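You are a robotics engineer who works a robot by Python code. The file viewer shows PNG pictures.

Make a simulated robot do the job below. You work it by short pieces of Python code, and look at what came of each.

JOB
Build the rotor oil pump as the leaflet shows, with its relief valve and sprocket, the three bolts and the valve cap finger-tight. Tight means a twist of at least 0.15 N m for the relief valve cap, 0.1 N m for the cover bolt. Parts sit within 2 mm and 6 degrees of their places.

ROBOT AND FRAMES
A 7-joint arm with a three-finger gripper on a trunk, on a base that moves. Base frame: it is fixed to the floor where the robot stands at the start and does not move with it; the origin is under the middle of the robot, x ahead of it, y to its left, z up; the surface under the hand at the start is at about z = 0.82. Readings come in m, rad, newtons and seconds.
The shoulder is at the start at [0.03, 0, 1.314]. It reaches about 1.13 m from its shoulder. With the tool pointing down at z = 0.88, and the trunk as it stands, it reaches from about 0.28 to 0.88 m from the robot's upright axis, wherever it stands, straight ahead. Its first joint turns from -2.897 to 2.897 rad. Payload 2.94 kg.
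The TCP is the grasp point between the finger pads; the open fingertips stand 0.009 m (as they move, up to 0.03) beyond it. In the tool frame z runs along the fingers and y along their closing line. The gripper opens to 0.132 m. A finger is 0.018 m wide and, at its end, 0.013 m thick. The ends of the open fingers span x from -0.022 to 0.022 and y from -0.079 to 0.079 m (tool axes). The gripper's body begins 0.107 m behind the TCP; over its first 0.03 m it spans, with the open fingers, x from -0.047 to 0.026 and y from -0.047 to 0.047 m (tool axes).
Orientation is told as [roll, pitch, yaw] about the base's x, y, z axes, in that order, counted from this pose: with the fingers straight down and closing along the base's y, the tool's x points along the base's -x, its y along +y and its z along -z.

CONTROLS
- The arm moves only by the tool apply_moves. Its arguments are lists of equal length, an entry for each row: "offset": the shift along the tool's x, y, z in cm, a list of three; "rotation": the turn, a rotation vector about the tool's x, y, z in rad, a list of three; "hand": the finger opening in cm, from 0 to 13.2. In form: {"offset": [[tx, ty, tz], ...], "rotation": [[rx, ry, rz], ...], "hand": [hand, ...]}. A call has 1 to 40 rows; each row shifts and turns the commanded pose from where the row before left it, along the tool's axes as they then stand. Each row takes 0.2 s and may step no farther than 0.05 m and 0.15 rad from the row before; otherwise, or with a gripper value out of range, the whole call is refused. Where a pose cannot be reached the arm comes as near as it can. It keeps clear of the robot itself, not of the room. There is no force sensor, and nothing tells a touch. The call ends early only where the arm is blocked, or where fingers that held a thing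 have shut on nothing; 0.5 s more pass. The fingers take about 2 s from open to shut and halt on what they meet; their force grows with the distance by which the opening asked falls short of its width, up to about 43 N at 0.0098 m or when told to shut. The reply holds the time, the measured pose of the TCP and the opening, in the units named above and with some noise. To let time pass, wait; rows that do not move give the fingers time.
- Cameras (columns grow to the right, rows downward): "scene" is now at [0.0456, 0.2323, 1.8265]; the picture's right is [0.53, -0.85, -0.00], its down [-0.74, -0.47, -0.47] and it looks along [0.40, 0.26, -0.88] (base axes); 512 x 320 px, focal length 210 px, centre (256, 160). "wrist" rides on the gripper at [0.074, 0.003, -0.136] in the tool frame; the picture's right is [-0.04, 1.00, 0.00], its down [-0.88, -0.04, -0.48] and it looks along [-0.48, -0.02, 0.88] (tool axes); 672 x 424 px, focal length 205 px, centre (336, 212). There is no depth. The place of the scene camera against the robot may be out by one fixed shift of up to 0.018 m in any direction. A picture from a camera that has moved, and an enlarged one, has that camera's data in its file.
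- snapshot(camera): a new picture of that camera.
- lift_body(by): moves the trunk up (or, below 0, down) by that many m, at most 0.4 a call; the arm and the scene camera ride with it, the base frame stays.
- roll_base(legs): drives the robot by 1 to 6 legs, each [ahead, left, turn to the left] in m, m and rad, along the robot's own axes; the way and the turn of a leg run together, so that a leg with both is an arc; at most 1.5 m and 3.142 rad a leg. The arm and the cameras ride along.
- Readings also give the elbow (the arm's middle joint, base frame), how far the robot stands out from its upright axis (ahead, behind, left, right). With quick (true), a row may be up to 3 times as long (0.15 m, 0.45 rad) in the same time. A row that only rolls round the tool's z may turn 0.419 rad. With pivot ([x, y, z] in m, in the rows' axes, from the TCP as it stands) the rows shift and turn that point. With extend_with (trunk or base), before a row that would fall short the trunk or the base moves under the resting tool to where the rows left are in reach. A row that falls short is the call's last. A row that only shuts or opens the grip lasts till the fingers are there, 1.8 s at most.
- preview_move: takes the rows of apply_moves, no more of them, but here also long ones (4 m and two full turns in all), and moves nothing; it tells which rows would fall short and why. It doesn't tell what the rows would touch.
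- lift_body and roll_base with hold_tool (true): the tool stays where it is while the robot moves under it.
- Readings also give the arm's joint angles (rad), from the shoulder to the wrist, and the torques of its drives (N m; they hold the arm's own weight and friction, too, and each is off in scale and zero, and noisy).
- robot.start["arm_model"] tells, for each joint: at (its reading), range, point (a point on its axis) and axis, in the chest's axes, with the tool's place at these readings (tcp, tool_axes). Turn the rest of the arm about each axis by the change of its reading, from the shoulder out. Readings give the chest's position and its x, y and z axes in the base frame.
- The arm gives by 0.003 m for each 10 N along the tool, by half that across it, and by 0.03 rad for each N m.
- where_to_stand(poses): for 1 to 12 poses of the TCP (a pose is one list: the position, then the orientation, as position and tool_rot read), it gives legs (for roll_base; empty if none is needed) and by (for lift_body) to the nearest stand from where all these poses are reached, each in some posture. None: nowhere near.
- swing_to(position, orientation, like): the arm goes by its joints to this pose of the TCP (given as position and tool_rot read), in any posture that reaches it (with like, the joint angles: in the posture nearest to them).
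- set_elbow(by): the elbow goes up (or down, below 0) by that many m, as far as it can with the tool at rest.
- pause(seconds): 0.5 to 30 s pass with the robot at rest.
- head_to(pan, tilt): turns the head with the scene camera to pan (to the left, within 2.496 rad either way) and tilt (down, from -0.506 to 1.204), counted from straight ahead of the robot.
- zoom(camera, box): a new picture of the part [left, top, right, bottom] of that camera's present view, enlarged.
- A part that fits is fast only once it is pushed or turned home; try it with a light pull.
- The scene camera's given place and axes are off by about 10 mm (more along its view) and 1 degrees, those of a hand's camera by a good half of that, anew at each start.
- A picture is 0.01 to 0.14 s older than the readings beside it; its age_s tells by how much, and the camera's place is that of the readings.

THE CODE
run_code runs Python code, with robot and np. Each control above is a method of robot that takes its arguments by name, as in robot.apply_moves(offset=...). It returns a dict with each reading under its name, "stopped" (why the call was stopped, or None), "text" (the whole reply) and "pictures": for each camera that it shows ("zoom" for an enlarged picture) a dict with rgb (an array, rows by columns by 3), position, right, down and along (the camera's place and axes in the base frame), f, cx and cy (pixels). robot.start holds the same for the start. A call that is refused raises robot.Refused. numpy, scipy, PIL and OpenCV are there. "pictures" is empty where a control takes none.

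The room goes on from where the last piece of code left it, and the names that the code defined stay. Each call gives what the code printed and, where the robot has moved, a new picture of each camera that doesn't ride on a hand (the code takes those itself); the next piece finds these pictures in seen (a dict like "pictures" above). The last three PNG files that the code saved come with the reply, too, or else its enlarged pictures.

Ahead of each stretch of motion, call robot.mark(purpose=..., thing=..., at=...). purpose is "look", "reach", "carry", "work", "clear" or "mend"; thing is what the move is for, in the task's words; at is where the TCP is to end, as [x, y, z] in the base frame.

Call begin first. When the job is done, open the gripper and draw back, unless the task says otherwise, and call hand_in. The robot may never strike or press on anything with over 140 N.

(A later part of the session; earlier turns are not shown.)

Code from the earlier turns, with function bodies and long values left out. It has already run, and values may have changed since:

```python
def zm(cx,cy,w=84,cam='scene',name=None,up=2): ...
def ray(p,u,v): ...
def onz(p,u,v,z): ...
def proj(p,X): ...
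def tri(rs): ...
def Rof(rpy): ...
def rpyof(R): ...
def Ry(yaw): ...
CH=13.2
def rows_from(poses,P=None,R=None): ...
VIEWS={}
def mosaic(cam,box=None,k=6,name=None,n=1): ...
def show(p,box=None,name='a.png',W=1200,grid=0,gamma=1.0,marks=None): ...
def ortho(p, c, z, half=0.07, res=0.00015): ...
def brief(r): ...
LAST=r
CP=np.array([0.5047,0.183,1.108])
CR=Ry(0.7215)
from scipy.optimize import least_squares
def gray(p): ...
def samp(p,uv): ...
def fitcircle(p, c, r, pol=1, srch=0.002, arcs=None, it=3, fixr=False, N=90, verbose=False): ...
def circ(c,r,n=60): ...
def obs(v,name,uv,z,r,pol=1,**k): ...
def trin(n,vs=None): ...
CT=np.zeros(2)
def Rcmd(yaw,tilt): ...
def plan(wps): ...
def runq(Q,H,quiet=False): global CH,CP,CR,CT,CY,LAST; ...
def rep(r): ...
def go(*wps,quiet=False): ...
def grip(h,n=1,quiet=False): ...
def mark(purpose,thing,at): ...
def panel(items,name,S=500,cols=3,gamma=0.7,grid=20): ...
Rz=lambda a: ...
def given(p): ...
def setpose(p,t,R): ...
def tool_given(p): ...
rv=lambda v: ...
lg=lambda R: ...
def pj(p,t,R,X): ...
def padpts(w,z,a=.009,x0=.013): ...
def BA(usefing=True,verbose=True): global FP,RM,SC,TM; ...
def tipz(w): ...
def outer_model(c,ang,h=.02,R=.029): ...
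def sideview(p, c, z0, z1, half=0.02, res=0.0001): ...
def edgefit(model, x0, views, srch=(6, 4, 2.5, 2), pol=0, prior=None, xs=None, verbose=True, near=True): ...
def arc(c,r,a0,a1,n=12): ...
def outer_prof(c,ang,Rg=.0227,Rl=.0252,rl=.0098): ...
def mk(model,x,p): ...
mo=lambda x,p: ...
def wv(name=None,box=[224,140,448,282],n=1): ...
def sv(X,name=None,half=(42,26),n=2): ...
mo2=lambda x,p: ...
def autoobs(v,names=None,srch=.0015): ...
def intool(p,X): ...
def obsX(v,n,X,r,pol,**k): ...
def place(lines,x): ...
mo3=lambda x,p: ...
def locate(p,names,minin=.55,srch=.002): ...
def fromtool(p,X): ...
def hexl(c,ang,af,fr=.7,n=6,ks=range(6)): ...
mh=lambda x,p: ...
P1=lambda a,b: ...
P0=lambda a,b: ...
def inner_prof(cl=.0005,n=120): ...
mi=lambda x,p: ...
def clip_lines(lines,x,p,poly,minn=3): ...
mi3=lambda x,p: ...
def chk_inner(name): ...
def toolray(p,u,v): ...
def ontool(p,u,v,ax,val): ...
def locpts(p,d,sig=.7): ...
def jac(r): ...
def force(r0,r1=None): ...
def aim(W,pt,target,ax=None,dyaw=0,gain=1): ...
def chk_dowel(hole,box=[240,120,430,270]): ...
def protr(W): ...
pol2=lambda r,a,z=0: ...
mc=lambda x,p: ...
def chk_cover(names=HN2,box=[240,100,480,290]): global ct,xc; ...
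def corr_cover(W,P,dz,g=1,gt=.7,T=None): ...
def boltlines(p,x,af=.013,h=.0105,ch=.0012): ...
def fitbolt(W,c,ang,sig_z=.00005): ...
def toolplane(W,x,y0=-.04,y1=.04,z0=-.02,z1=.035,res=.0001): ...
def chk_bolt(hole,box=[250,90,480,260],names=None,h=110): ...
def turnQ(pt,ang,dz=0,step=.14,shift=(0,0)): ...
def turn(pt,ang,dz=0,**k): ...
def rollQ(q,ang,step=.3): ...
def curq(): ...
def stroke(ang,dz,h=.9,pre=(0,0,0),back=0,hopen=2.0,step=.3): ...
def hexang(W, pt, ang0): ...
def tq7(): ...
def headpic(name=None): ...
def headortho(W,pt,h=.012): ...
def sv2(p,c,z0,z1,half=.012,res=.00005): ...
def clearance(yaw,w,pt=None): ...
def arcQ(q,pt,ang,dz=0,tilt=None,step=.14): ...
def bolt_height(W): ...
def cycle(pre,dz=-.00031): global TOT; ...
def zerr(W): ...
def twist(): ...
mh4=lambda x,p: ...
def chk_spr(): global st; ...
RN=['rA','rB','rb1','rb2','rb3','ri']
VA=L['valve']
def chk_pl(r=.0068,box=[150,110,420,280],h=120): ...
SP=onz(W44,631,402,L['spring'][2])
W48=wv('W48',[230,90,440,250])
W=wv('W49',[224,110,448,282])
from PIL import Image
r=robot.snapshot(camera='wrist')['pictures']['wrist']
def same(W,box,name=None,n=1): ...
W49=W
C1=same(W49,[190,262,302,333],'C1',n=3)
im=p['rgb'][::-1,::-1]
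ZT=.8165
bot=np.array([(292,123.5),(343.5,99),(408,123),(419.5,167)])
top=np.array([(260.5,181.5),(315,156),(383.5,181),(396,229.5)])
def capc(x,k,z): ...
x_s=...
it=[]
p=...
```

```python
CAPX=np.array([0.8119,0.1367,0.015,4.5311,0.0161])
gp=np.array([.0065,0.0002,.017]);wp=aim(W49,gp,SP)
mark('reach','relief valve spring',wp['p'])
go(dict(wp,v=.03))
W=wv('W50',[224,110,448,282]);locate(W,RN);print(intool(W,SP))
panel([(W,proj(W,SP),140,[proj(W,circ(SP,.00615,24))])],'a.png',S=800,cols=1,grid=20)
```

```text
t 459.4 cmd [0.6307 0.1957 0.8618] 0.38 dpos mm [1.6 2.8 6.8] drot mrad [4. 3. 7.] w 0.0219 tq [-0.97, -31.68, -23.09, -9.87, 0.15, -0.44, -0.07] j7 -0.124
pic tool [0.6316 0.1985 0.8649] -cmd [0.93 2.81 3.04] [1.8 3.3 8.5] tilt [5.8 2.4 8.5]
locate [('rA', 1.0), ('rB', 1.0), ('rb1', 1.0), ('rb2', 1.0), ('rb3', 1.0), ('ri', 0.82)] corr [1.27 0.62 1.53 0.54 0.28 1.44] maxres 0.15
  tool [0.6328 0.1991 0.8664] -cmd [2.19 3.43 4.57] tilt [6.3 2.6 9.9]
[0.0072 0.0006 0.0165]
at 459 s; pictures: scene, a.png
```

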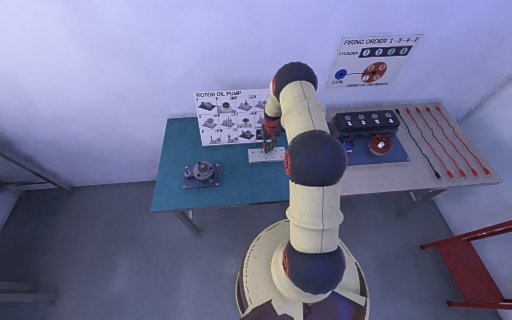

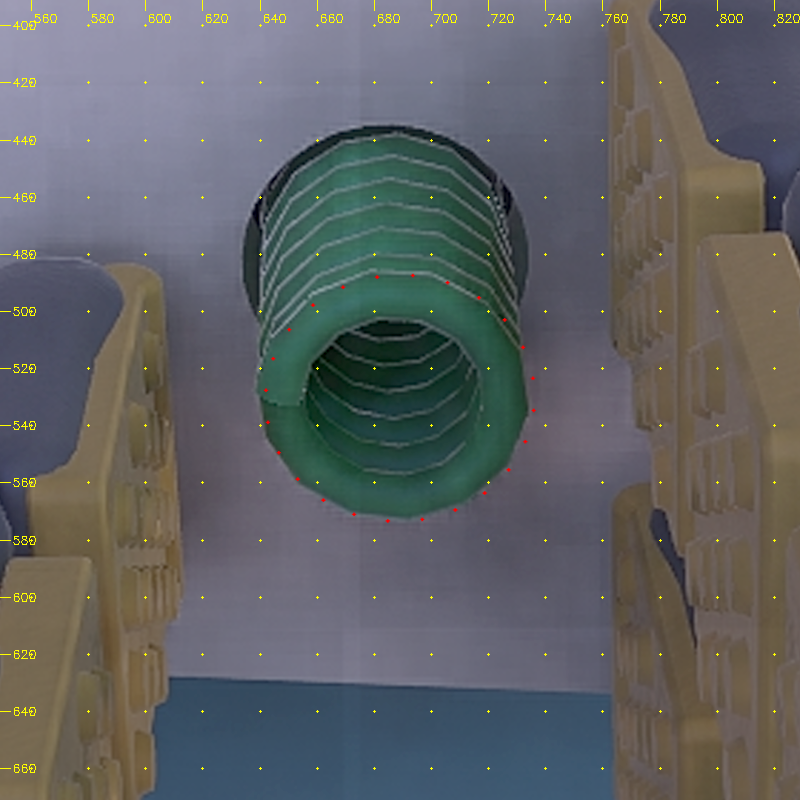

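```python
d=CR@np.array([.0005,.0001,0])
go(dict(p=CP+d,hand=.85,T=.6));grip(.85,1)
W=wv('W51',[224,110,448,282]);locate(W,RN);print(intool(W,SP))
panel([(W,proj(W,SP),140,[proj(W,circ(SP,.00615,24))])],'a.png',S=800,cols=1,grid=20)
```

```text
t 460.8 cmd [0.6302 0.1956 0.8618] 0.38 dpos mm [2.1 3.1 6.7] drot mrad [-4.  2.  5.] w 0.0124 tq [-0.48, -31.73, -23.55, -10.01, 0.07, -0.4, -0.07] j7 -0.105
t 461.1 cmd [0.6302 0.1956 0.8618] 0.38 dpos mm [2.1 3.1 6.7] drot mrad [-4.  2.  5.] w 0.0124 tq [-0.75, -31.48, -23.5, -10.07, 0.03, -0.34, -0.09] j7 -0.105
pic tool [0.6332 0.1991 0.8672] -cmd [3.09 3.47 5.4 ] [-3.7  3.4 10.1] tilt [ 0.3  2.4 10.1]
locate [('rA', 1.0), ('rB', 1.0), ('rb1', 1.0), ('rb2', 1.0), ('rb3', 1.0), ('ri', 0.81)] corr [-0.65  0.38 -0.81 -1.07  0.05  0.26] maxres 0.14
  tool [0.6326 0.1995 0.8664] -cmd [2.43 3.85 4.59] tilt [-0.7  2.4 10.3]
[0.0071 0.0003 0.0165]
at 461 s; pictures: scene, a.png
```

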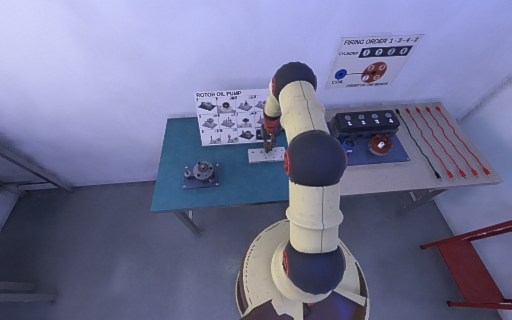

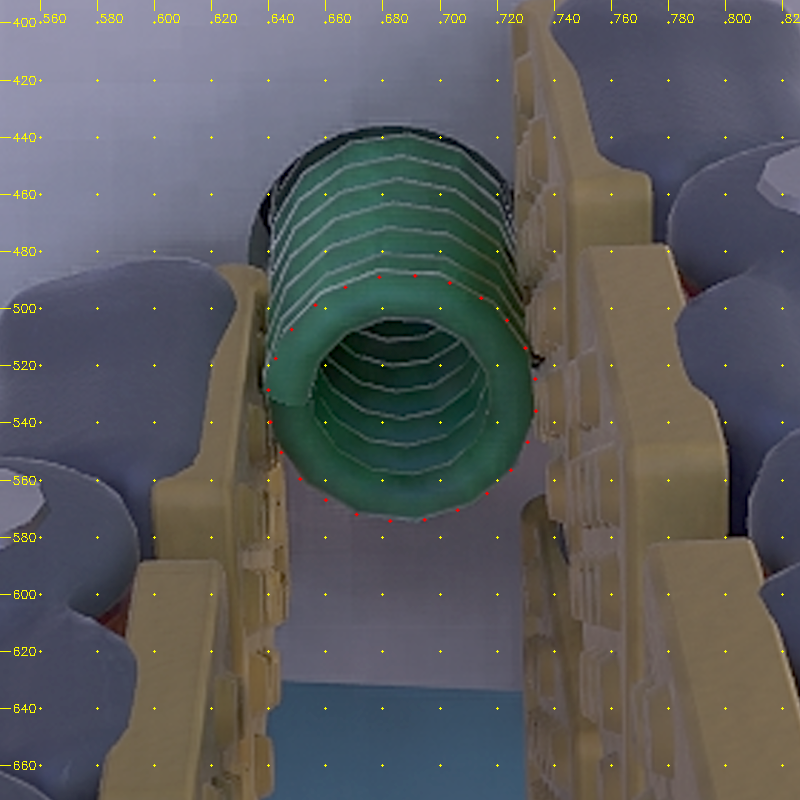

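```python
ptop=intool(W,SP)+[0,-.0002,0];pbot=ptop+[0,0,.030]
tgt=np.r_[VA[0]+.0002,VA[1],.9006+.012]-Ry(.40)@pbot-np.array([-.002,.0012,.0044])
mark('carry','relief valve spring',tgt)
p0=CP.copy()
go(dict(p=p0+[0,0,.022],v=.04),dict(p=np.r_[p0[:2],.995],v=.16,ov=.15),dict(p=np.r_[tgt[:2],.995],yaw=.40,v=.19,ov=.55),dict(p=tgt,v=.06,ov=.3))
rfree=LAST
W,e=chk_pl(.00615)
S=sv(VA+[0,0,.03],half=(21,13));panel([(S,proj(S,VA+[0,0,.03]),60,[proj(S,fromtool(W,pbot))])],'c.png',S=700,cols=1)
```

```text
t 465.9 cmd [0.3855 0.5753 0.9547] 0.4 dpos mm [-1.3  2.5  5.6] drot mrad [-3. -2.  5.] w 0.0124 tq [0.0, -31.26, -25.12, -11.56, -0.03, -0.48, -0.08] j7 0.59
pic tool [0.3824 0.576  0.9608] -cmd [-3.17  0.73  6.12] [-2.6 -0.4  5.2] tilt [ 1.4 -1.4  5.2]
locate [('kcd2', 1.0), ('vt', 0.74), ('valve', 0.84), ('r3', 1.0)] corr [ 1.5   0.58 -0.08 -0.27 -0.69 -0.83] maxres 0.38
  tool [0.3839 0.5766 0.9608] -cmd [-1.67  1.31  6.04] tilt [ 1.1 -2.1  4.4]
bottom off [ 0.64  0.14 35.05] force [-0. -0. -0.]
at 466 s; pictures: scene, b.png, c.png
```

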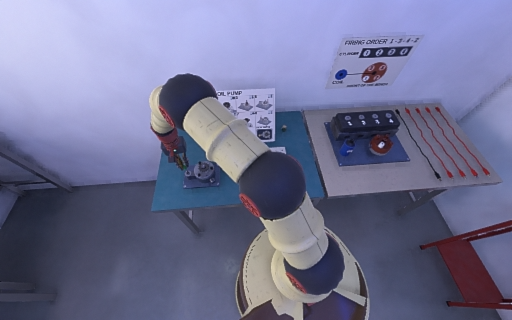

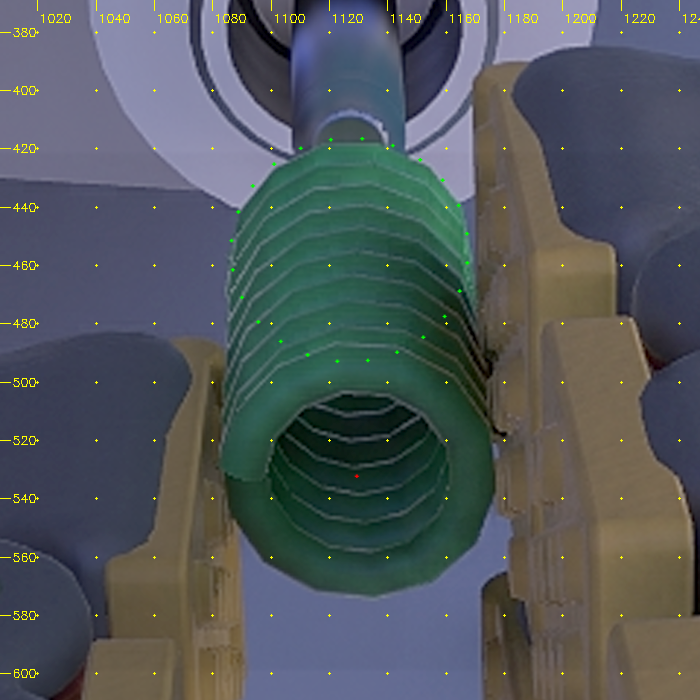

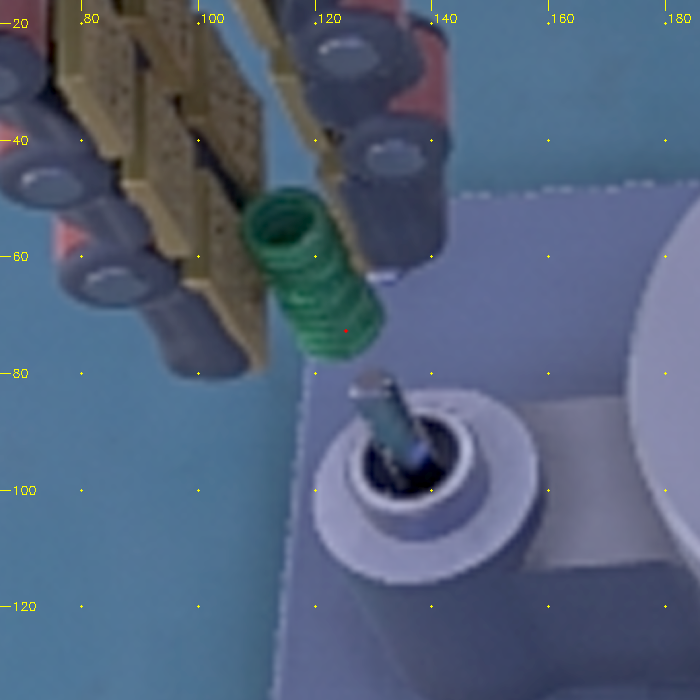

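```python
STEM=np.r_[VA[0]+.0003,VA[1],.9006]
print(proj(W,STEM))
go(dict(aim(W,pbot,STEM+[0,0,.0015]),v=.025))
W,e=chk_pl(.00615)
```

```text
[1125.7852  420.0086]
t 466.8 cmd [0.3852 0.5751 0.9426] 0.4 dpos mm [-2.   0.2  7. ] drot mrad [-3. -2.  5.] w 0.0124 tq [-0.61, -30.99, -24.63, -11.48, 0.08, -0.47, -0.06] j7 0.59
pic tool [0.3835 0.5774 0.9492] -cmd [-1.73  2.28  6.62] [-3.  -1.8  4.8] tilt [ 1.  -2.8  4.8]
locate [('kcd2', 1.0), ('valve', 0.77), ('r3', 1.0)] corr [ 0.43 -0.94 -0.54 -0.43 -0.16 -0.58] maxres 0.32
  tool [0.3839 0.5765 0.9487] -cmd [-1.3   1.34  6.08] tilt [ 0.5 -2.9  4.2]
bottom off [ 0.7   0.   22.97] force [ 0.6 -0.4  0.6]
at 467 s; pictures: scene, b.png
```

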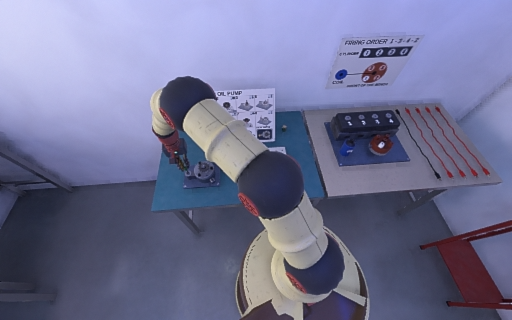

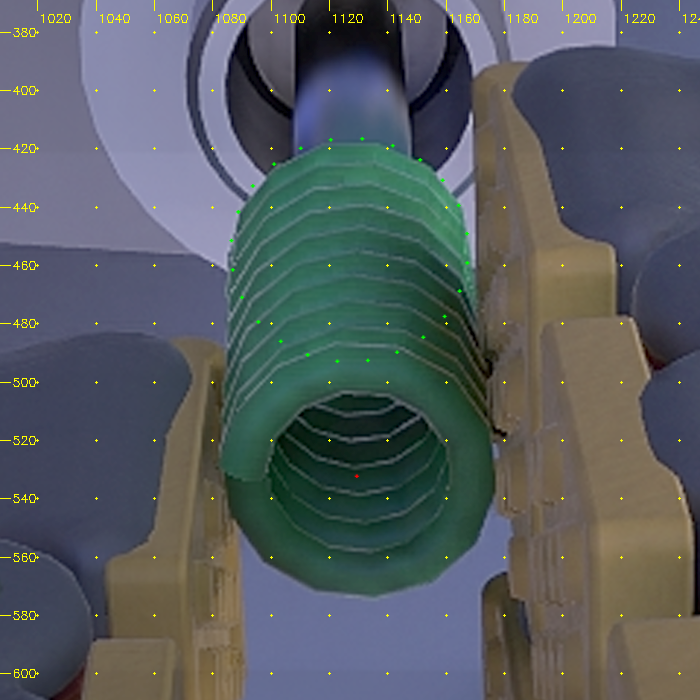

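```python
go(dict(aim(W,pbot,VA+[.0002,0,.011]),v=.018))
W,e=chk_pl(.00615)
f=force(rfree)
if abs(e[2]-.011)<.001 and f[2]<5:
    go(dict(aim(W,pbot,VA+[.0001,0,.001]),v=.02))
    W,e=chk_pl(.00615)
```

```text
t 467.8 cmd [0.3847 0.5751 0.9306] 0.4 dpos mm [-1.   2.1  5.7] drot mrad [-3. -2.  5.] w 0.0124 tq [-1.07, -32.2, -24.99, -11.02, 0.0, -0.47, -0.07] j7 0.592
pic tool [0.3824 0.5769 0.9366] -cmd [-2.3   1.77  5.96] [-2.4  0.2  4.9] tilt [ 1.6 -0.8  4.9]
locate [('kcd2', 1.0), ('r3', 1.0)] corr [ 0.95  0.23 -0.44  0.23 -0.53 -0.54] maxres 0.07
  tool [0.3833 0.5771 0.9362] -cmd [-1.35  2.    5.53] tilt [ 1.8 -1.3  4.4]
bottom off [ 0.08  0.72 10.45] force [ 0.9 -0.  -0.4]
t 469.0 cmd [0.3847 0.5744 0.9212] 0.4 dpos mm [-1.7  2.6  5.1] drot mrad [-3. -2.  5.] w 0.0124 tq [-1.13, -31.42, -24.94, -11.63, -0.02, -0.42, -0.04] j7 0.592
pic tool [0.3831 0.5763 0.9259] -cmd [-1.65  1.92  4.75] [-4.6 -1.1  5.2] tilt [-0.6 -2.1  5.2]
locate [('kcd2', 1.0), ('r3', 0.97)] corr [-0.04  0.    0.58  0.37 -0.35 -1.18] maxres 0.09
  tool [0.383  0.5763 0.9265] -cmd [-1.69  1.92  5.33] tilt [-0.2 -2.5  4. ]
bottom off [-0.19 -0.17  0.81] force [ 0.7 -0.3 -0.2]
at 469 s; pictures: scene, b.png
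```

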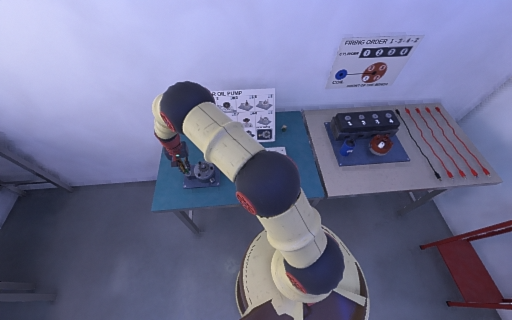

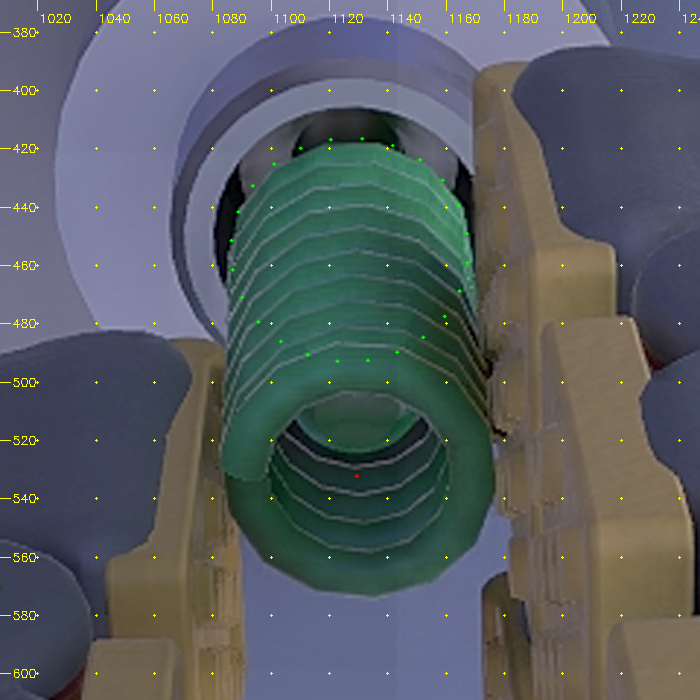

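```python
go(dict(p=CP+[.0001,0,-.0088],v=.016))
W,e=chk_pl(.00615)
```

```text
t 470.0 cmd [0.3848 0.5744 0.9124] 0.4 dpos mm [-0.7  0.7  6.6] drot mrad [-3. -2.  5.] w 0.0124 tq [-1.46, -31.39, -25.08, -11.42, 0.14, -0.32, -0.05] j7 0.59
pic tool [0.3836 0.5764 0.9179] -cmd [-1.25  2.    5.53] [-1.7  0.3  5.3] tilt [ 2.3 -0.6  5.3]
locate [('kcd2', 1.0), ('r3', 0.99)] corr [ 0.02 -0.73  0.43  0.22 -0.43 -1.17] maxres 0.09
  tool [0.3836 0.5757 0.9183] -cmd [-1.23  1.27  5.96] tilt [ 2.5 -1.1  4.1]
bottom off [ 0.31 -0.69 -7.37] force [ 1.6 -0.4 -0.6]
at 470 s; pictures: scene, b.png
```

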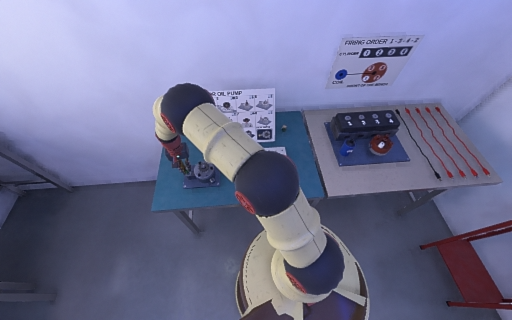

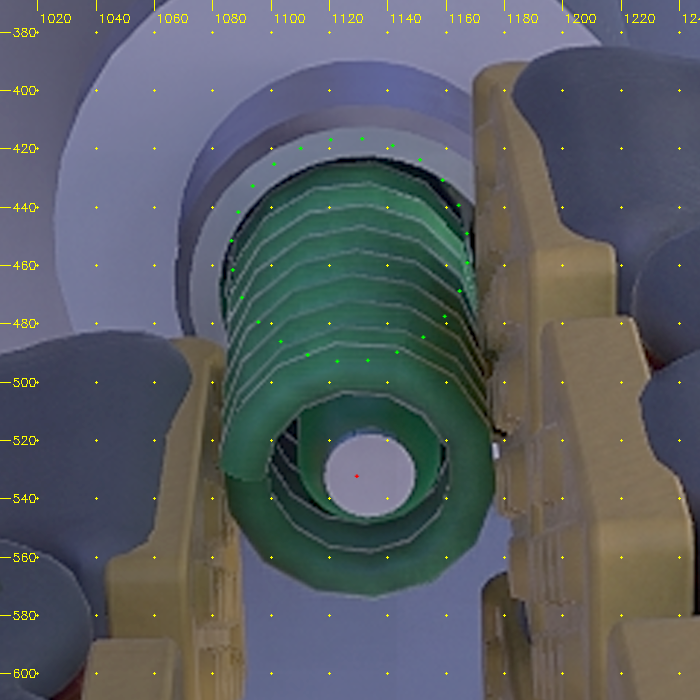

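```python
go(dict(p=CP+[0,.0002,-.006],v=.012))
W,e=chk_pl(.00615)
```

```text
t 471.0 cmd [0.3848 0.5746 0.9064] 0.4 dpos mm [-1.7  1.4  7.4] drot mrad [-3. -2.  5.] w 0.0124 tq [-0.52, -30.36, -23.77, -10.66, 0.02, -0.45, -0.03] j7 0.592
pic tool [0.3841 0.5763 0.9128] -cmd [-0.68  1.75  6.41] [-3.3 -0.1  4.6] tilt [ 0.7 -1.1  4.6]
locate [('kcd2', 1.0), ('r3', 1.0)] corr [-0.86 -0.14 -0.6   0.28 -0.22 -0.84] maxres 0.06
  tool [0.3833 0.5762 0.9122] -cmd [-1.53  1.61  5.82] tilt [ 1.  -1.3  3.8]
bottom off [  0.01  -0.22 -13.5 ] force [ 0.6 -0.   2. ]
at 471 s; pictures: scene, b.png
```

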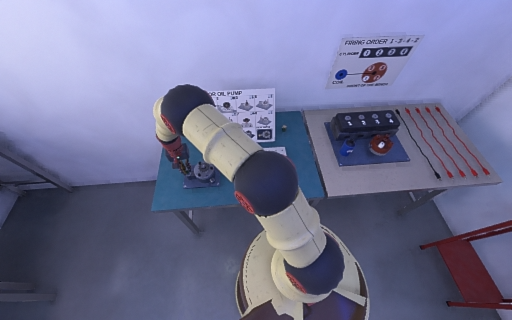

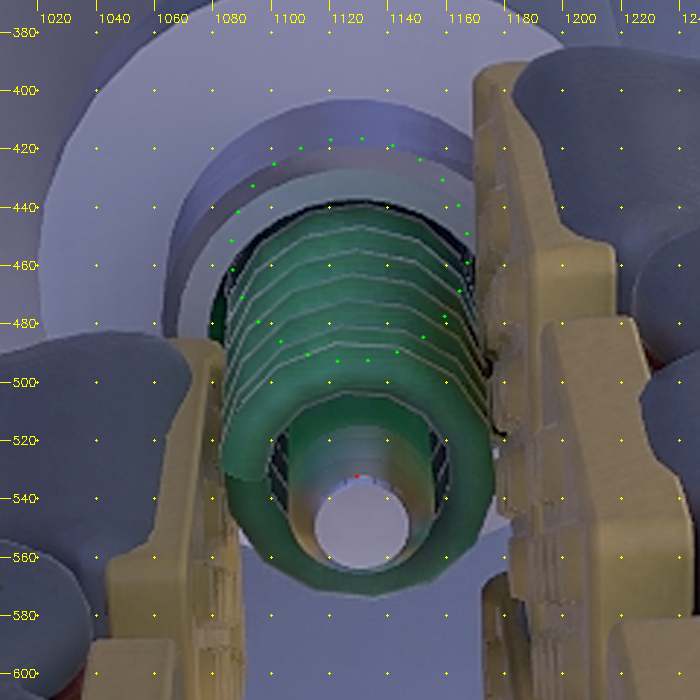

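```python
mark('work','relief valve spring',CP+[0,0,-.0016])
go(dict(p=CP+[0,0,-.0016],T=.4))
W,e=chk_pl(.00615)
```

```text
t 471.5 cmd [0.3848 0.5746 0.9048] 0.4 dpos mm [-1.8  1.3  8.9] drot mrad [-2. -1.  5.] w 0.0124 tq [-0.18, -29.14, -21.99, -9.32, 0.09, -0.54, -0.13] j7 0.59
pic tool [0.384  0.5762 0.9128] -cmd [-0.79  1.64  8.02] [-2.7  0.   4.8] tilt [ 1.3 -1.   4.8]
locate [('kcd2', 1.0), ('r3', 0.97)] corr [-0.79 -0.12 -0.67  0.28 -0.23 -0.81] maxres 0.06
  tool [0.3832 0.5761 0.9121] -cmd [-1.59  1.52  7.35] tilt [ 1.6 -1.2  4. ]
bottom off [ -0.04  -0.28 -13.57] force [0.7 0.  5.2]
at 472 s; pictures: scene, b.png
```

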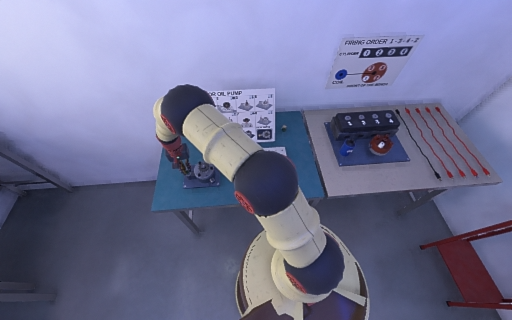

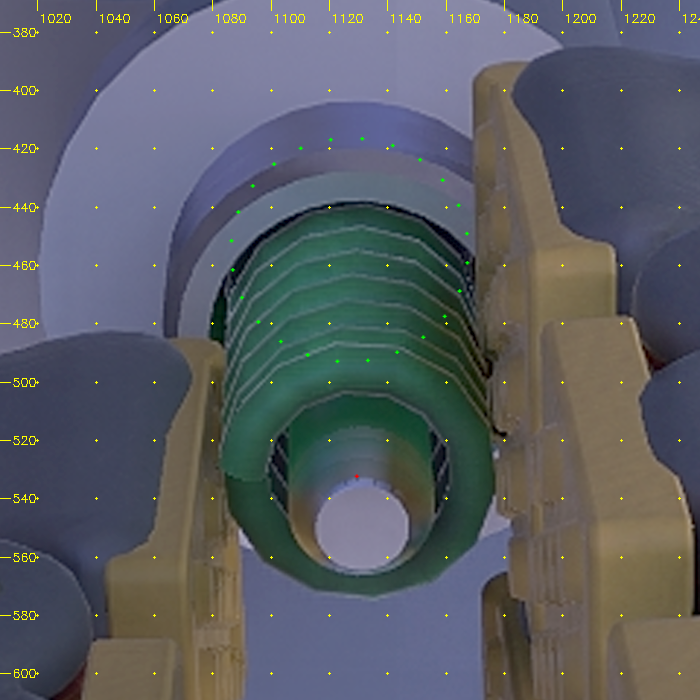

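```python
def capmod(x,p):
    c=np.r_[x[0],x[1],ZT];az=np.arctan2(*(p['position']-c)[1::-1])
    def ar(r,z,a0,a1,n=40): a=az+np.linspace(a0,a1,n);return c+np.c_[r*np.cos(a),r*np.sin(a),np.full(n,z)]
    o=[ar(x[2],x[3],-1.5,1.5),ar(x[4],x[5],-3.1,3.1,60)]
    for s_ in(-1,1):
        a=az+s_*1.53;o.append(c+np.c_[np.full(10,x[2]*np.cos(a)),np.full(10,x[2]*np.sin(a)),np.linspace(.02,.028,10)])
    return o
c0=np.r_[CAPX[:2],ZT]
for nm,uv in [('top',(289,292.5)),('edge',(299.5,268))]:
    zs=np.arange(.02,.05,.0001);d=[np.linalg.norm(proj(C1,c0+[0,0,z])-uv) for z in zs];print(nm,zs[np.argmin(d)],min(d))
x=edgefit(capmod,[.8119,.1367,.012,.033,.008,.038],[C1],srch=(8,6,4,2.5,2));CAPM=x
show(C1,[200,60,460,360],name='a.png',W=700,grid=20,gamma=.6,marks=[proj(C1,np.vstack(capmod(x,C1)))])
LB=np.array([.72,.18,.817]);LT=np.array([.88,.23,1.08])
it=[(VIEWS[n],proj(VIEWS[n],X),60,[proj(VIEWS[n],X)]) for X in (LB,LT) for n in ['S0','S1','W1']]
panel(it,'b.png',S=450,cols=3)
```

```text
top 0.0370999999999999 0.27135327785046476
edge 0.031599999999999934 0.995383305332069
fit [8.49829, -0.92465, 0.37079, -5.26331, 0.25787, -5.10131] inl 0.83 med 0.01
at 472 s; pictures: a.png, b.png
```

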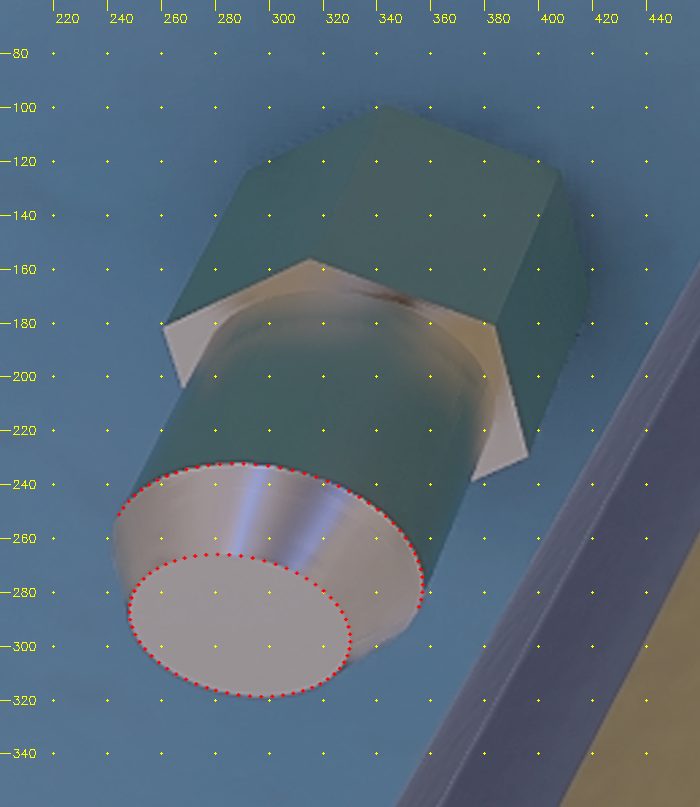

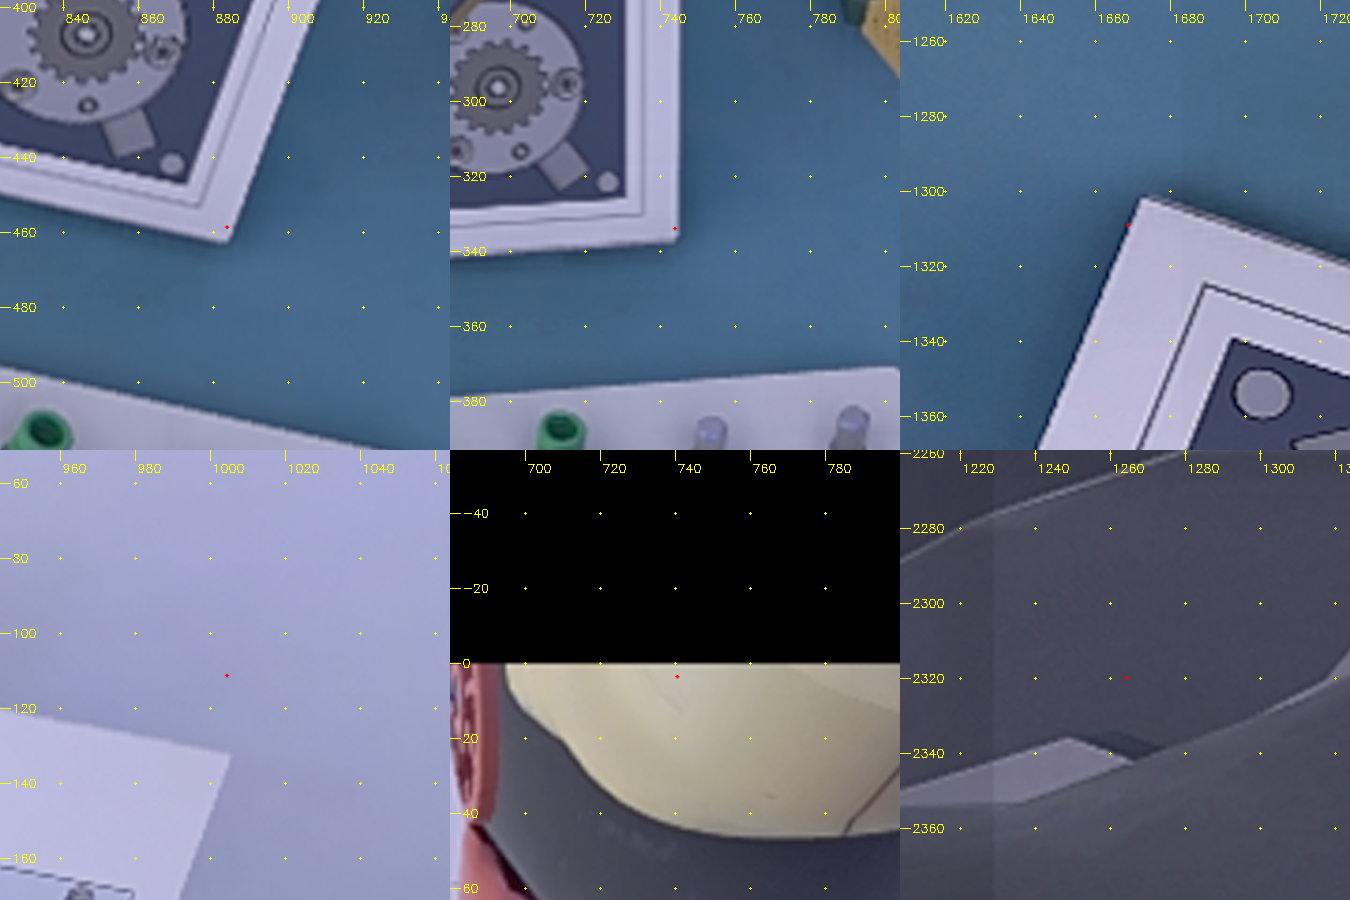

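```python
x=edgefit(capmod,[.8119,.1367,.0116,.032,.008,.037],[C1],srch=(4,2.5,2),prior=[1e-5,1e-4,1,1,1,1]);CAPM=x
S0=VIEWS['S0'];LB=onz(S0,884,462.5,.819);LB2=onz(S0,825,449,.819)
LBb=onz(VIEWS['S1'],741,337,.819);LB3=onz(VIEWS['S1'],680,341,.819);print(LB,LB2,LBb,LB3)
ed=(LB2-LB)/np.linalg.norm(LB2-LB);print('edge az',np.arctan2(ed[1],ed[0])-np.pi/2,np.arctan2(*(LB3-LBb)[1::-1])-np.pi/2)
o,d=ray(S0,1005,132);LT=o+d*((LB-o)@ed)/(d@ed);print(LT)
for n in ['W0','W1','W10']:
    p=VIEWS[n];print(n,p['rgb'].shape,proj(p,LT))
p=VIEWS['W0'];show(p,name='a.png',grid=200,marks=[proj(p,np.array([o+d*s for s in np.arange(1.0,1.25,.02)])),proj(p,np.linspace(LB,LT,10))])
print([ (round(s,2),o+d*s) for s in np.arange(1.0,1.25,.04)])
S=sv(np.array([.80,.15,.92]),half=(63,52),n=1);show(S,name='b.png',W=1000,grid=50,marks=[proj(S,np.linspace(LB,LT,10)),proj(S,np.array([o+d*s for s in np.arange(1.0,1.25,.02)]))]);S52=S
```

```text
fit [0.8119, 0.13673, 0.01151, 0.0321, 0.00802, 0.03716] inl 1.0 med 0.02
[0.715  0.1782 0.819 ] [0.7003 0.2291 0.819 ] [0.7141 0.1822 0.819 ] [0.6965 0.2405 0.819 ]
edge az 0.2827549882567342 0.29257576579985134
[0.8665 0.2222 1.0737]
W0 (2544, 4032, 3) [3576.2899 2330.3208]
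W1 (2544, 4032, 3) [1270.2182 2261.3356]
W10 (960, 1620, 3) [ 419.3745 2984.9418]
[(np.float64(1.0), array([0.7896, 0.2225, 1.1421])), (np.float64(1.04), array([0.8195, 0.2224, 1.1155])), (np.float64(1.08), array([0.8494, 0.2223, 1.0889])), (np.float64(1.12), array([0.8793, 0.2222, 1.0623])), (np.float64(1.16), array([0.9091, 0.2221, 1.0357])), (np.float64(1.2), array([0.939 , 0.222 , 1.0091])), (np.float64(1.24), array([0.9689, 0.2219, 0.9825]))]
at 472 s; pictures: a.png, b.png
```

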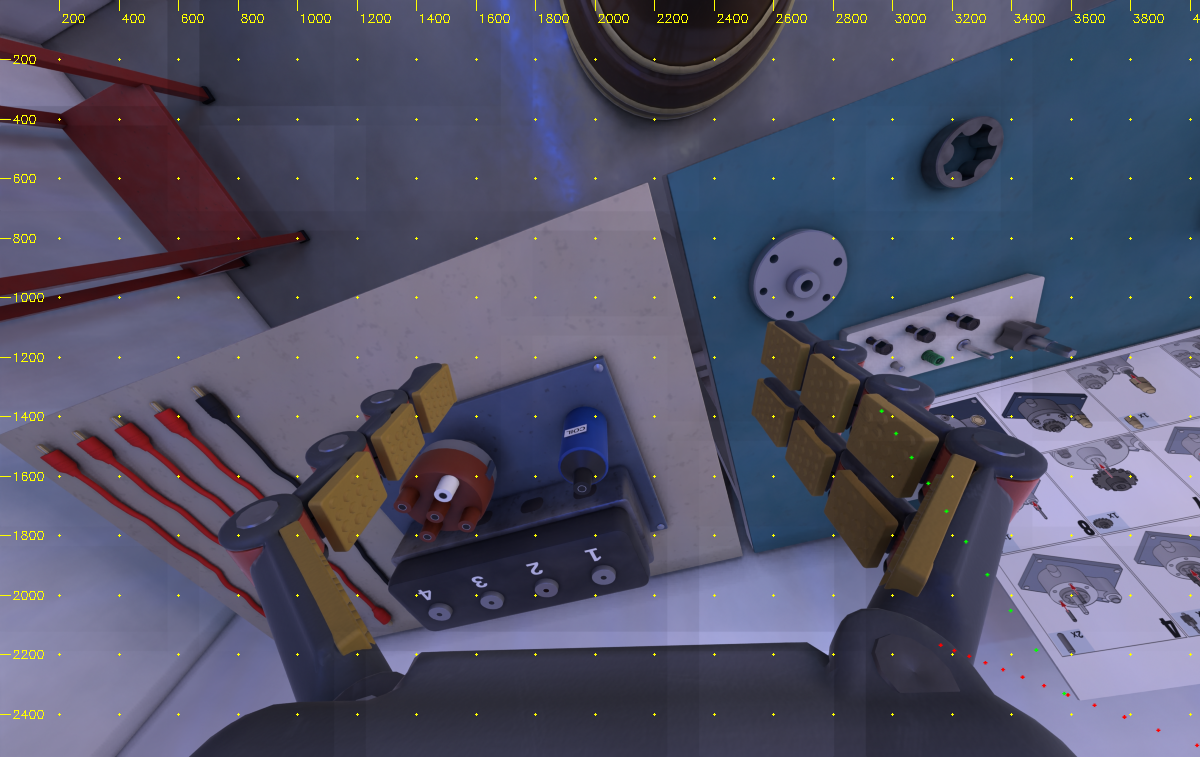

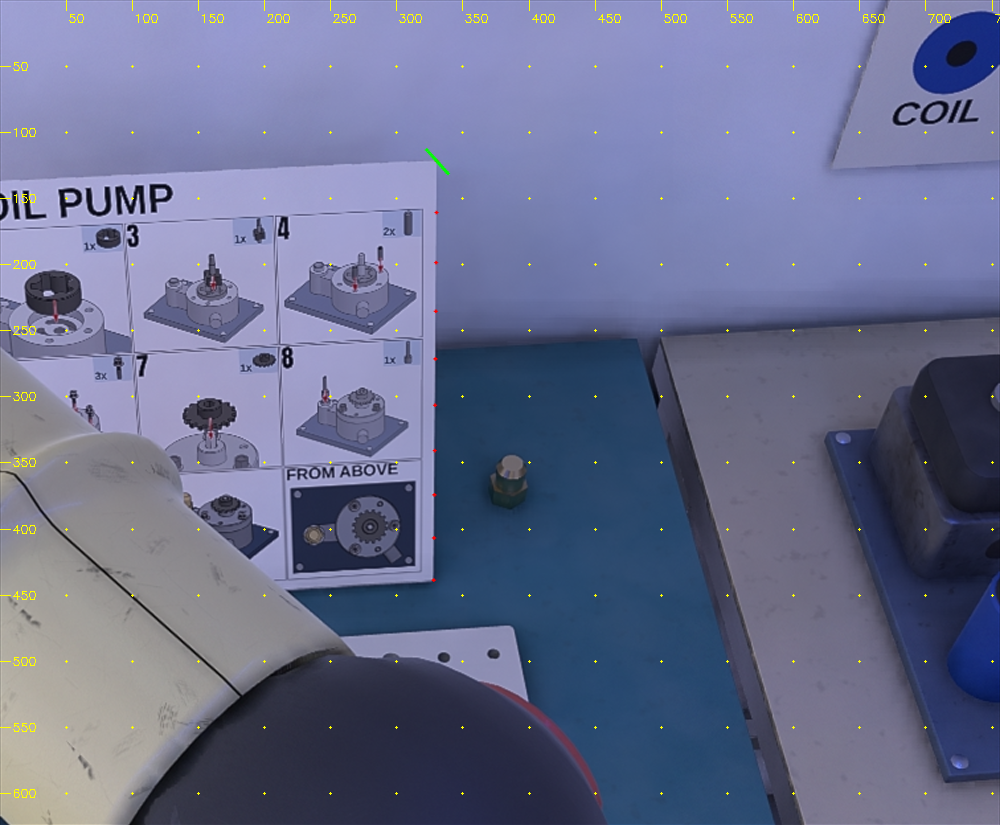

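```python
t,R=W['tool']
S=sv(t+[0,0,.17],half=(42,39),n=1)
show(S,name='a.png',W=1000,grid=50,marks=[proj(S,circ(t+[0,0,h],.06,48)) for h in (.12,.16,.21)]+[proj(S,np.array([t+R@[x,y,-.12] for x in(-.047,.026) for y in(-.047,.047)]))])
CAPT=np.r_[CAPX[:2],ZT+.037]
YC=1.86
# cap top in tool: tips 19.5 mm above the cap's bottom
print(tipz(.0223),tipz(.036))
gc=np.array([0,.0002,tipz(.0223)-(.037-.0205)]);print(gc)
OFFC=np.array([.002,.004,.005])
tg=CAPT-Ry(YC)@gc-OFFC;hov=tg+[0,0,.030]
p0=CP.copy()
wps=[dict(p=p0+[0,0,.03],v=.06,hand=2.2),dict(p=np.r_[p0[:2],.99],v=.15,ov=.15),dict(p=[.70,.125,.98],v=.2,ov=.3,hand=3.6,yaw=YC-.15,w=.55),dict(p=np.r_[hov[:2],.925],yaw=YC,v=.11,ov=.7),dict(p=hov,v=.05,ov=.35)]
Q,H=plan(wps);print(len(Q))
al=np.array([np.cos(.285),np.sin(.285),0]);la=np.array([-al[1],al[0],0])
LP=np.array([LB+(LT-LB)*s+la*u for s in np.linspace(0,1,40) for u in np.linspace(0,.37,40)])
def clear(Q,extra=.03):
    o=[]
    for q in Q:
        P=(LP-q[:3]-OFFC)@Rcmd(q[3],q[4:]);dd=[]
        for lo,hi in [((-.024,-.04,-.107),(.024,.04,extra)),((-.05,-.05,-.25),(.05,.05,-.10)),((0,-.05,-.18),(.10,.05,-.12))]:
            dd.append(np.linalg.norm(np.maximum(0,np.maximum(np.array(lo)-P,P-np.array(hi))),axis=1).min())
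        o.append(min(dd))
    return np.array(o)
print(np.c_[Q[:,:4],clear(Q)].round(3))
Q2=np.vstack([Q,np.r_[tg,YC,CT]])
print(robot.preview_move(**rows_from([(q[:3],Rcmd(q[3],q[4:]),3) for q in Q2]))['text']);print(clear(Q2[-1:]))
```

```text
0.029282691403140597 0.029951980784624625
[0.     0.0002 0.0128]
22
[[0.385 0.575 0.914 0.4   0.2  ]
 [0.385 0.575 0.929 0.4   0.205]
 [0.386 0.573 0.96  0.404 0.219]
 [0.393 0.563 0.989 0.433 0.227]
 [0.407 0.543 0.989 0.492 0.214]
 [0.428 0.513 0.989 0.581 0.198]
 [0.455 0.474 0.988 0.693 0.182]
 [0.483 0.435 0.987 0.807 0.166]
 [0.51  0.396 0.986 0.921 0.151]
 [0.538 0.357 0.985 1.035 0.136]
 [0.565 0.318 0.984 1.149 0.121]
 [0.592 0.278 0.983 1.263 0.107]
 [0.62  0.239 0.983 1.377 0.094]
 [0.647 0.2   0.982 1.491 0.081]
 [0.68  0.167 0.977 1.602 0.061]
 [0.718 0.144 0.965 1.701 0.033]
 [0.751 0.132 0.953 1.773 0.03 ]
 [0.777 0.13  0.941 1.815 0.036]
 [0.799 0.132 0.927 1.846 0.018]
 [0.81  0.133 0.91  1.86  0.017]
 [0.81  0.133 0.898 1.86  0.017]
 [0.81  0.133 0.891 1.86  0.017]]
every row is in reach
[0.0172]
at 472 s; pictures: scene, a.png
```

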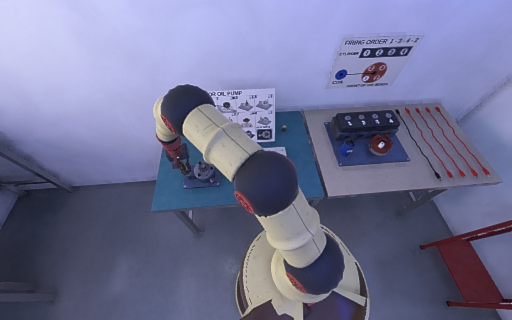

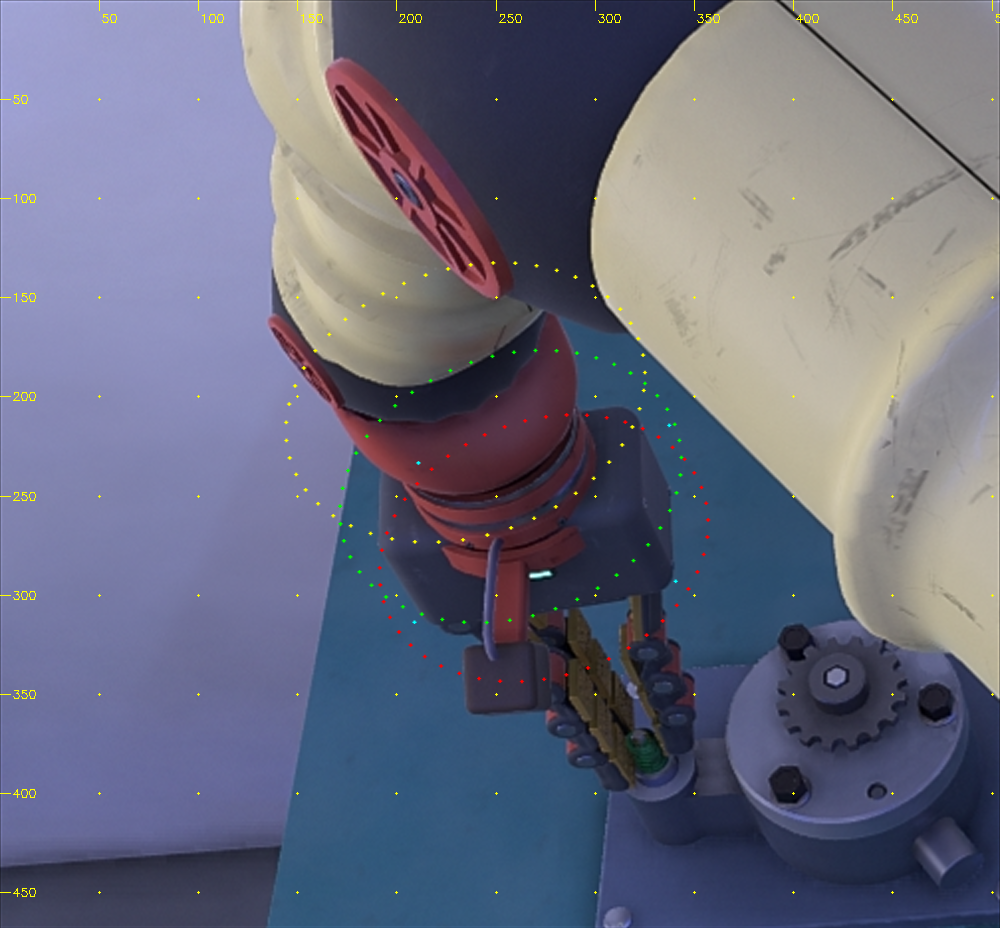

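```python
mark('clear','relief valve spring',CP+[0,0,.03])
q=curq()+[0,0,.0015,0,0,0];runq([q,q],[CH,2.2])
mark('reach','relief valve cap',tg)
p0=CP.copy()
wps=[dict(p=p0+[0,0,.03],v=.06,hand=2.2),dict(p=np.r_[p0[:2],.99],v=.13,ov=.15),dict(p=[.70,.105,.98],v=.19,ov=.3,hand=3.6,yaw=YC-.1,w=.55),dict(p=np.r_[hov[:2],.925],yaw=YC,v=.10,ov=.7),dict(p=hov,v=.05,ov=.35)]
go(*wps)
W=wv('W53',[224,110,448,282]);W53=W
print(intool(W,CAPT))
def hexpts(x,z): return np.array([[x[0]+x[2]*np.cos(x[3]-k*np.pi/3),x[1]+x[2]*np.sin(x[3]-k*np.pi/3),z] for k in range(6)])
panel([(W,proj(W,CAPT-[0,0,.015]),180,[proj(W,circ(CAPT,.008,24)),proj(W,hexpts(CAPX,ZT)),proj(W,hexpts(CAPX,ZT+.016))])],'a.png',S=900,cols=1,grid=20)
S=sv(VA+[0,0,.01],half=(21,13));panel([(S,proj(S,VA+[0,0,.01]),40)],'c.png',S=600,cols=1)
```

```text
t 472.5 cmd [0.3848 0.5746 0.9063] 0.4 dpos mm [-1.1  1.8  5.8] drot mrad [-3. -2.  5.] w 0.0216 tq [-1.32, -31.95, -24.3, -10.77, -0.07, -0.51, -0.06] j7 0.59
t 478.2 cmd [0.8101 0.1328 0.8913] 1.86 dpos mm [1.8 4.1 4.9] drot mrad [2. 4. 1.] w 0.0358 tq [-0.75, -38.27, -27.01, -13.91, 0.04, -0.35, -0.14] j7 -1.723
pic tool [0.8115 0.1368 0.897 ] -cmd [1.38 4.04 5.7 ] [-0.6  3.3  0.2] tilt [3.4 2.3 0.2]
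[ 0.0004 -0.0004  0.0435]
at 478 s; pictures: scene, a.png, c.png
```

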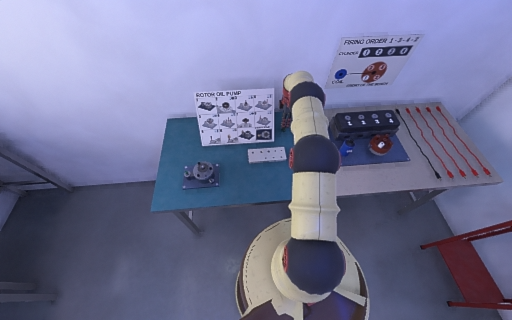

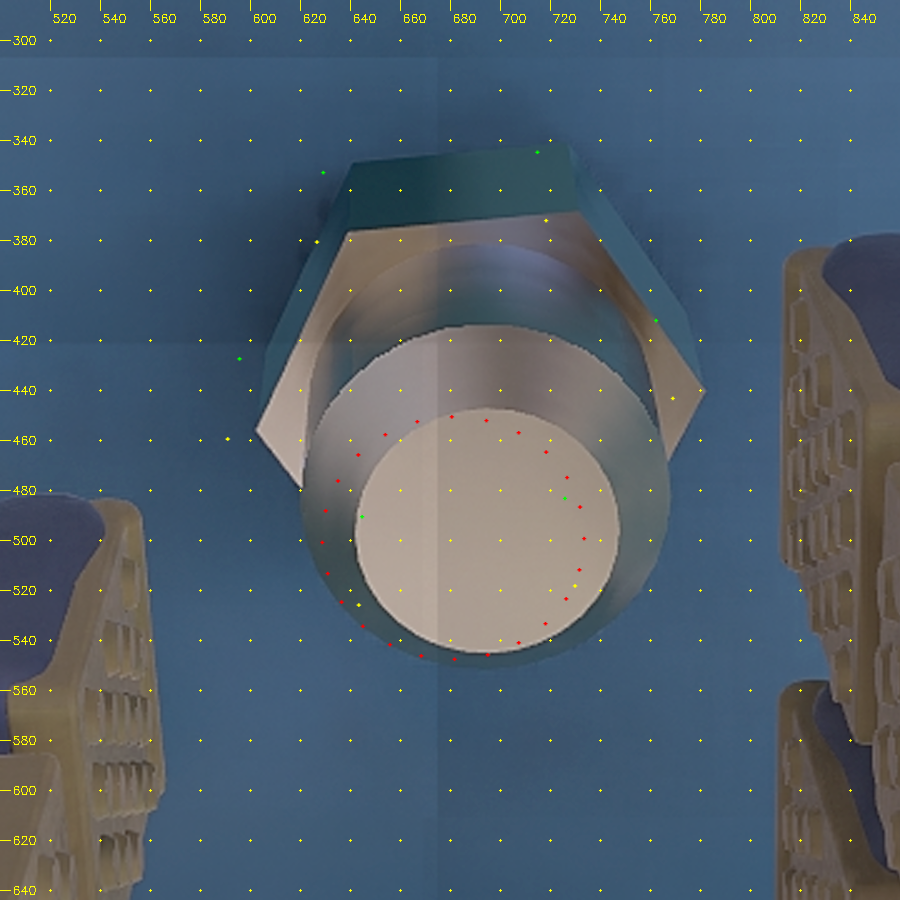

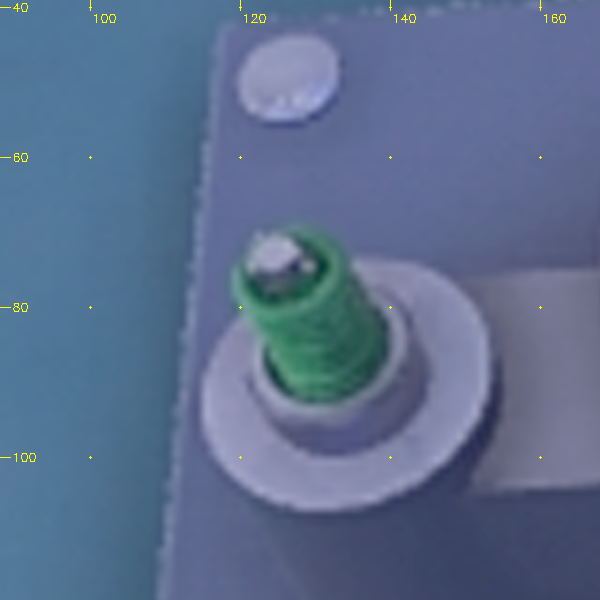

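```python
RH=.013/np.cos(np.pi/6)
def capM(x,p,full=True):
    # x: top centre in tool (3), tilt about tool x,y, hex corner angle in tool
    t,R=p['tool'];Rc=rv([x[3],x[4],0]);f=lambda P:(np.atleast_2d(P)@Rc.T+x[:3])@R.T+t
    def ar(r,z,a0,a1,n): a=np.linspace(a0,a1,n);return f(np.c_[r*np.cos(a),r*np.sin(a),np.full(n,z)])
    o=[ar(.008,0,-3.1,3.1,60),ar(.0115,.005,-1.25,1.25,30)]
    for k in HK:
        a=x[5]+k*np.pi/3;A=RH*np.array([np.cos(a),np.sin(a),0]);B=RH*np.array([np.cos(a+np.pi/3),np.sin(a+np.pi/3),0])
        s=np.linspace(*HK[k],14)[:,None]
        for z in (.021,.037): o.append(f(A+(B-A)*s+[0,0,z]))
    return o
def sethk(a,ymax=.02):
    global HK;HK={}
    for k in range(6):
        a0=a+k*np.pi/3
        if np.cos(a0+np.pi/6)>.3:
            s=np.linspace(.06,.94,45);y=RH*(np.sin(a0)+(np.sin(a0+np.pi/3)-np.sin(a0))*s);s=s[np.abs(y)<ymax]
            if len(s)>8: HK[k]=(s[0],s[-1])
def capfit(W,x0,prior=[.01,.01,.002,.01,.01,1],ymax=.02,srch=(6,4,2.5,2),name='a.png'):
    sethk(x0[5],ymax);x=edgefit(capM,x0,[W],srch=srch,prior=prior,xs=[1e-3]*3+[.02]*3)
    if name: panel([(W,proj(W,fromtool(W,x[:3]+[0,0,.018])),150,[proj(W,np.vstack(capM(x,W)))[::2]])],name,S=800,cols=1,grid=20,gamma=.55)
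    return x
c=onz(W,694.5,496,ZT+.037);t,R=W['tool'];dn=R.T@[0,0,-1];a=R.T@[np.cos(CAPX[3]),np.sin(CAPX[3]),0]
x=capfit(W,np.r_[intool(W,c),-dn[1],dn[0],np.arctan2(a[1],a[0])],prior=[.01,.01,.002,.001,.001,1]);print(dn)
CAPT=fromtool(W,x[:3]);print(CAPT)
```

```text
fit [0.00126, 0.00164, 0.0423, 0.00156, 0.00438, 0.47461] inl 0.99 med 0.18
[ 0.0039 -0.0012  1.    ]
[0.8102 0.1353 0.8547]
at 478 s; pictures: a.png
```

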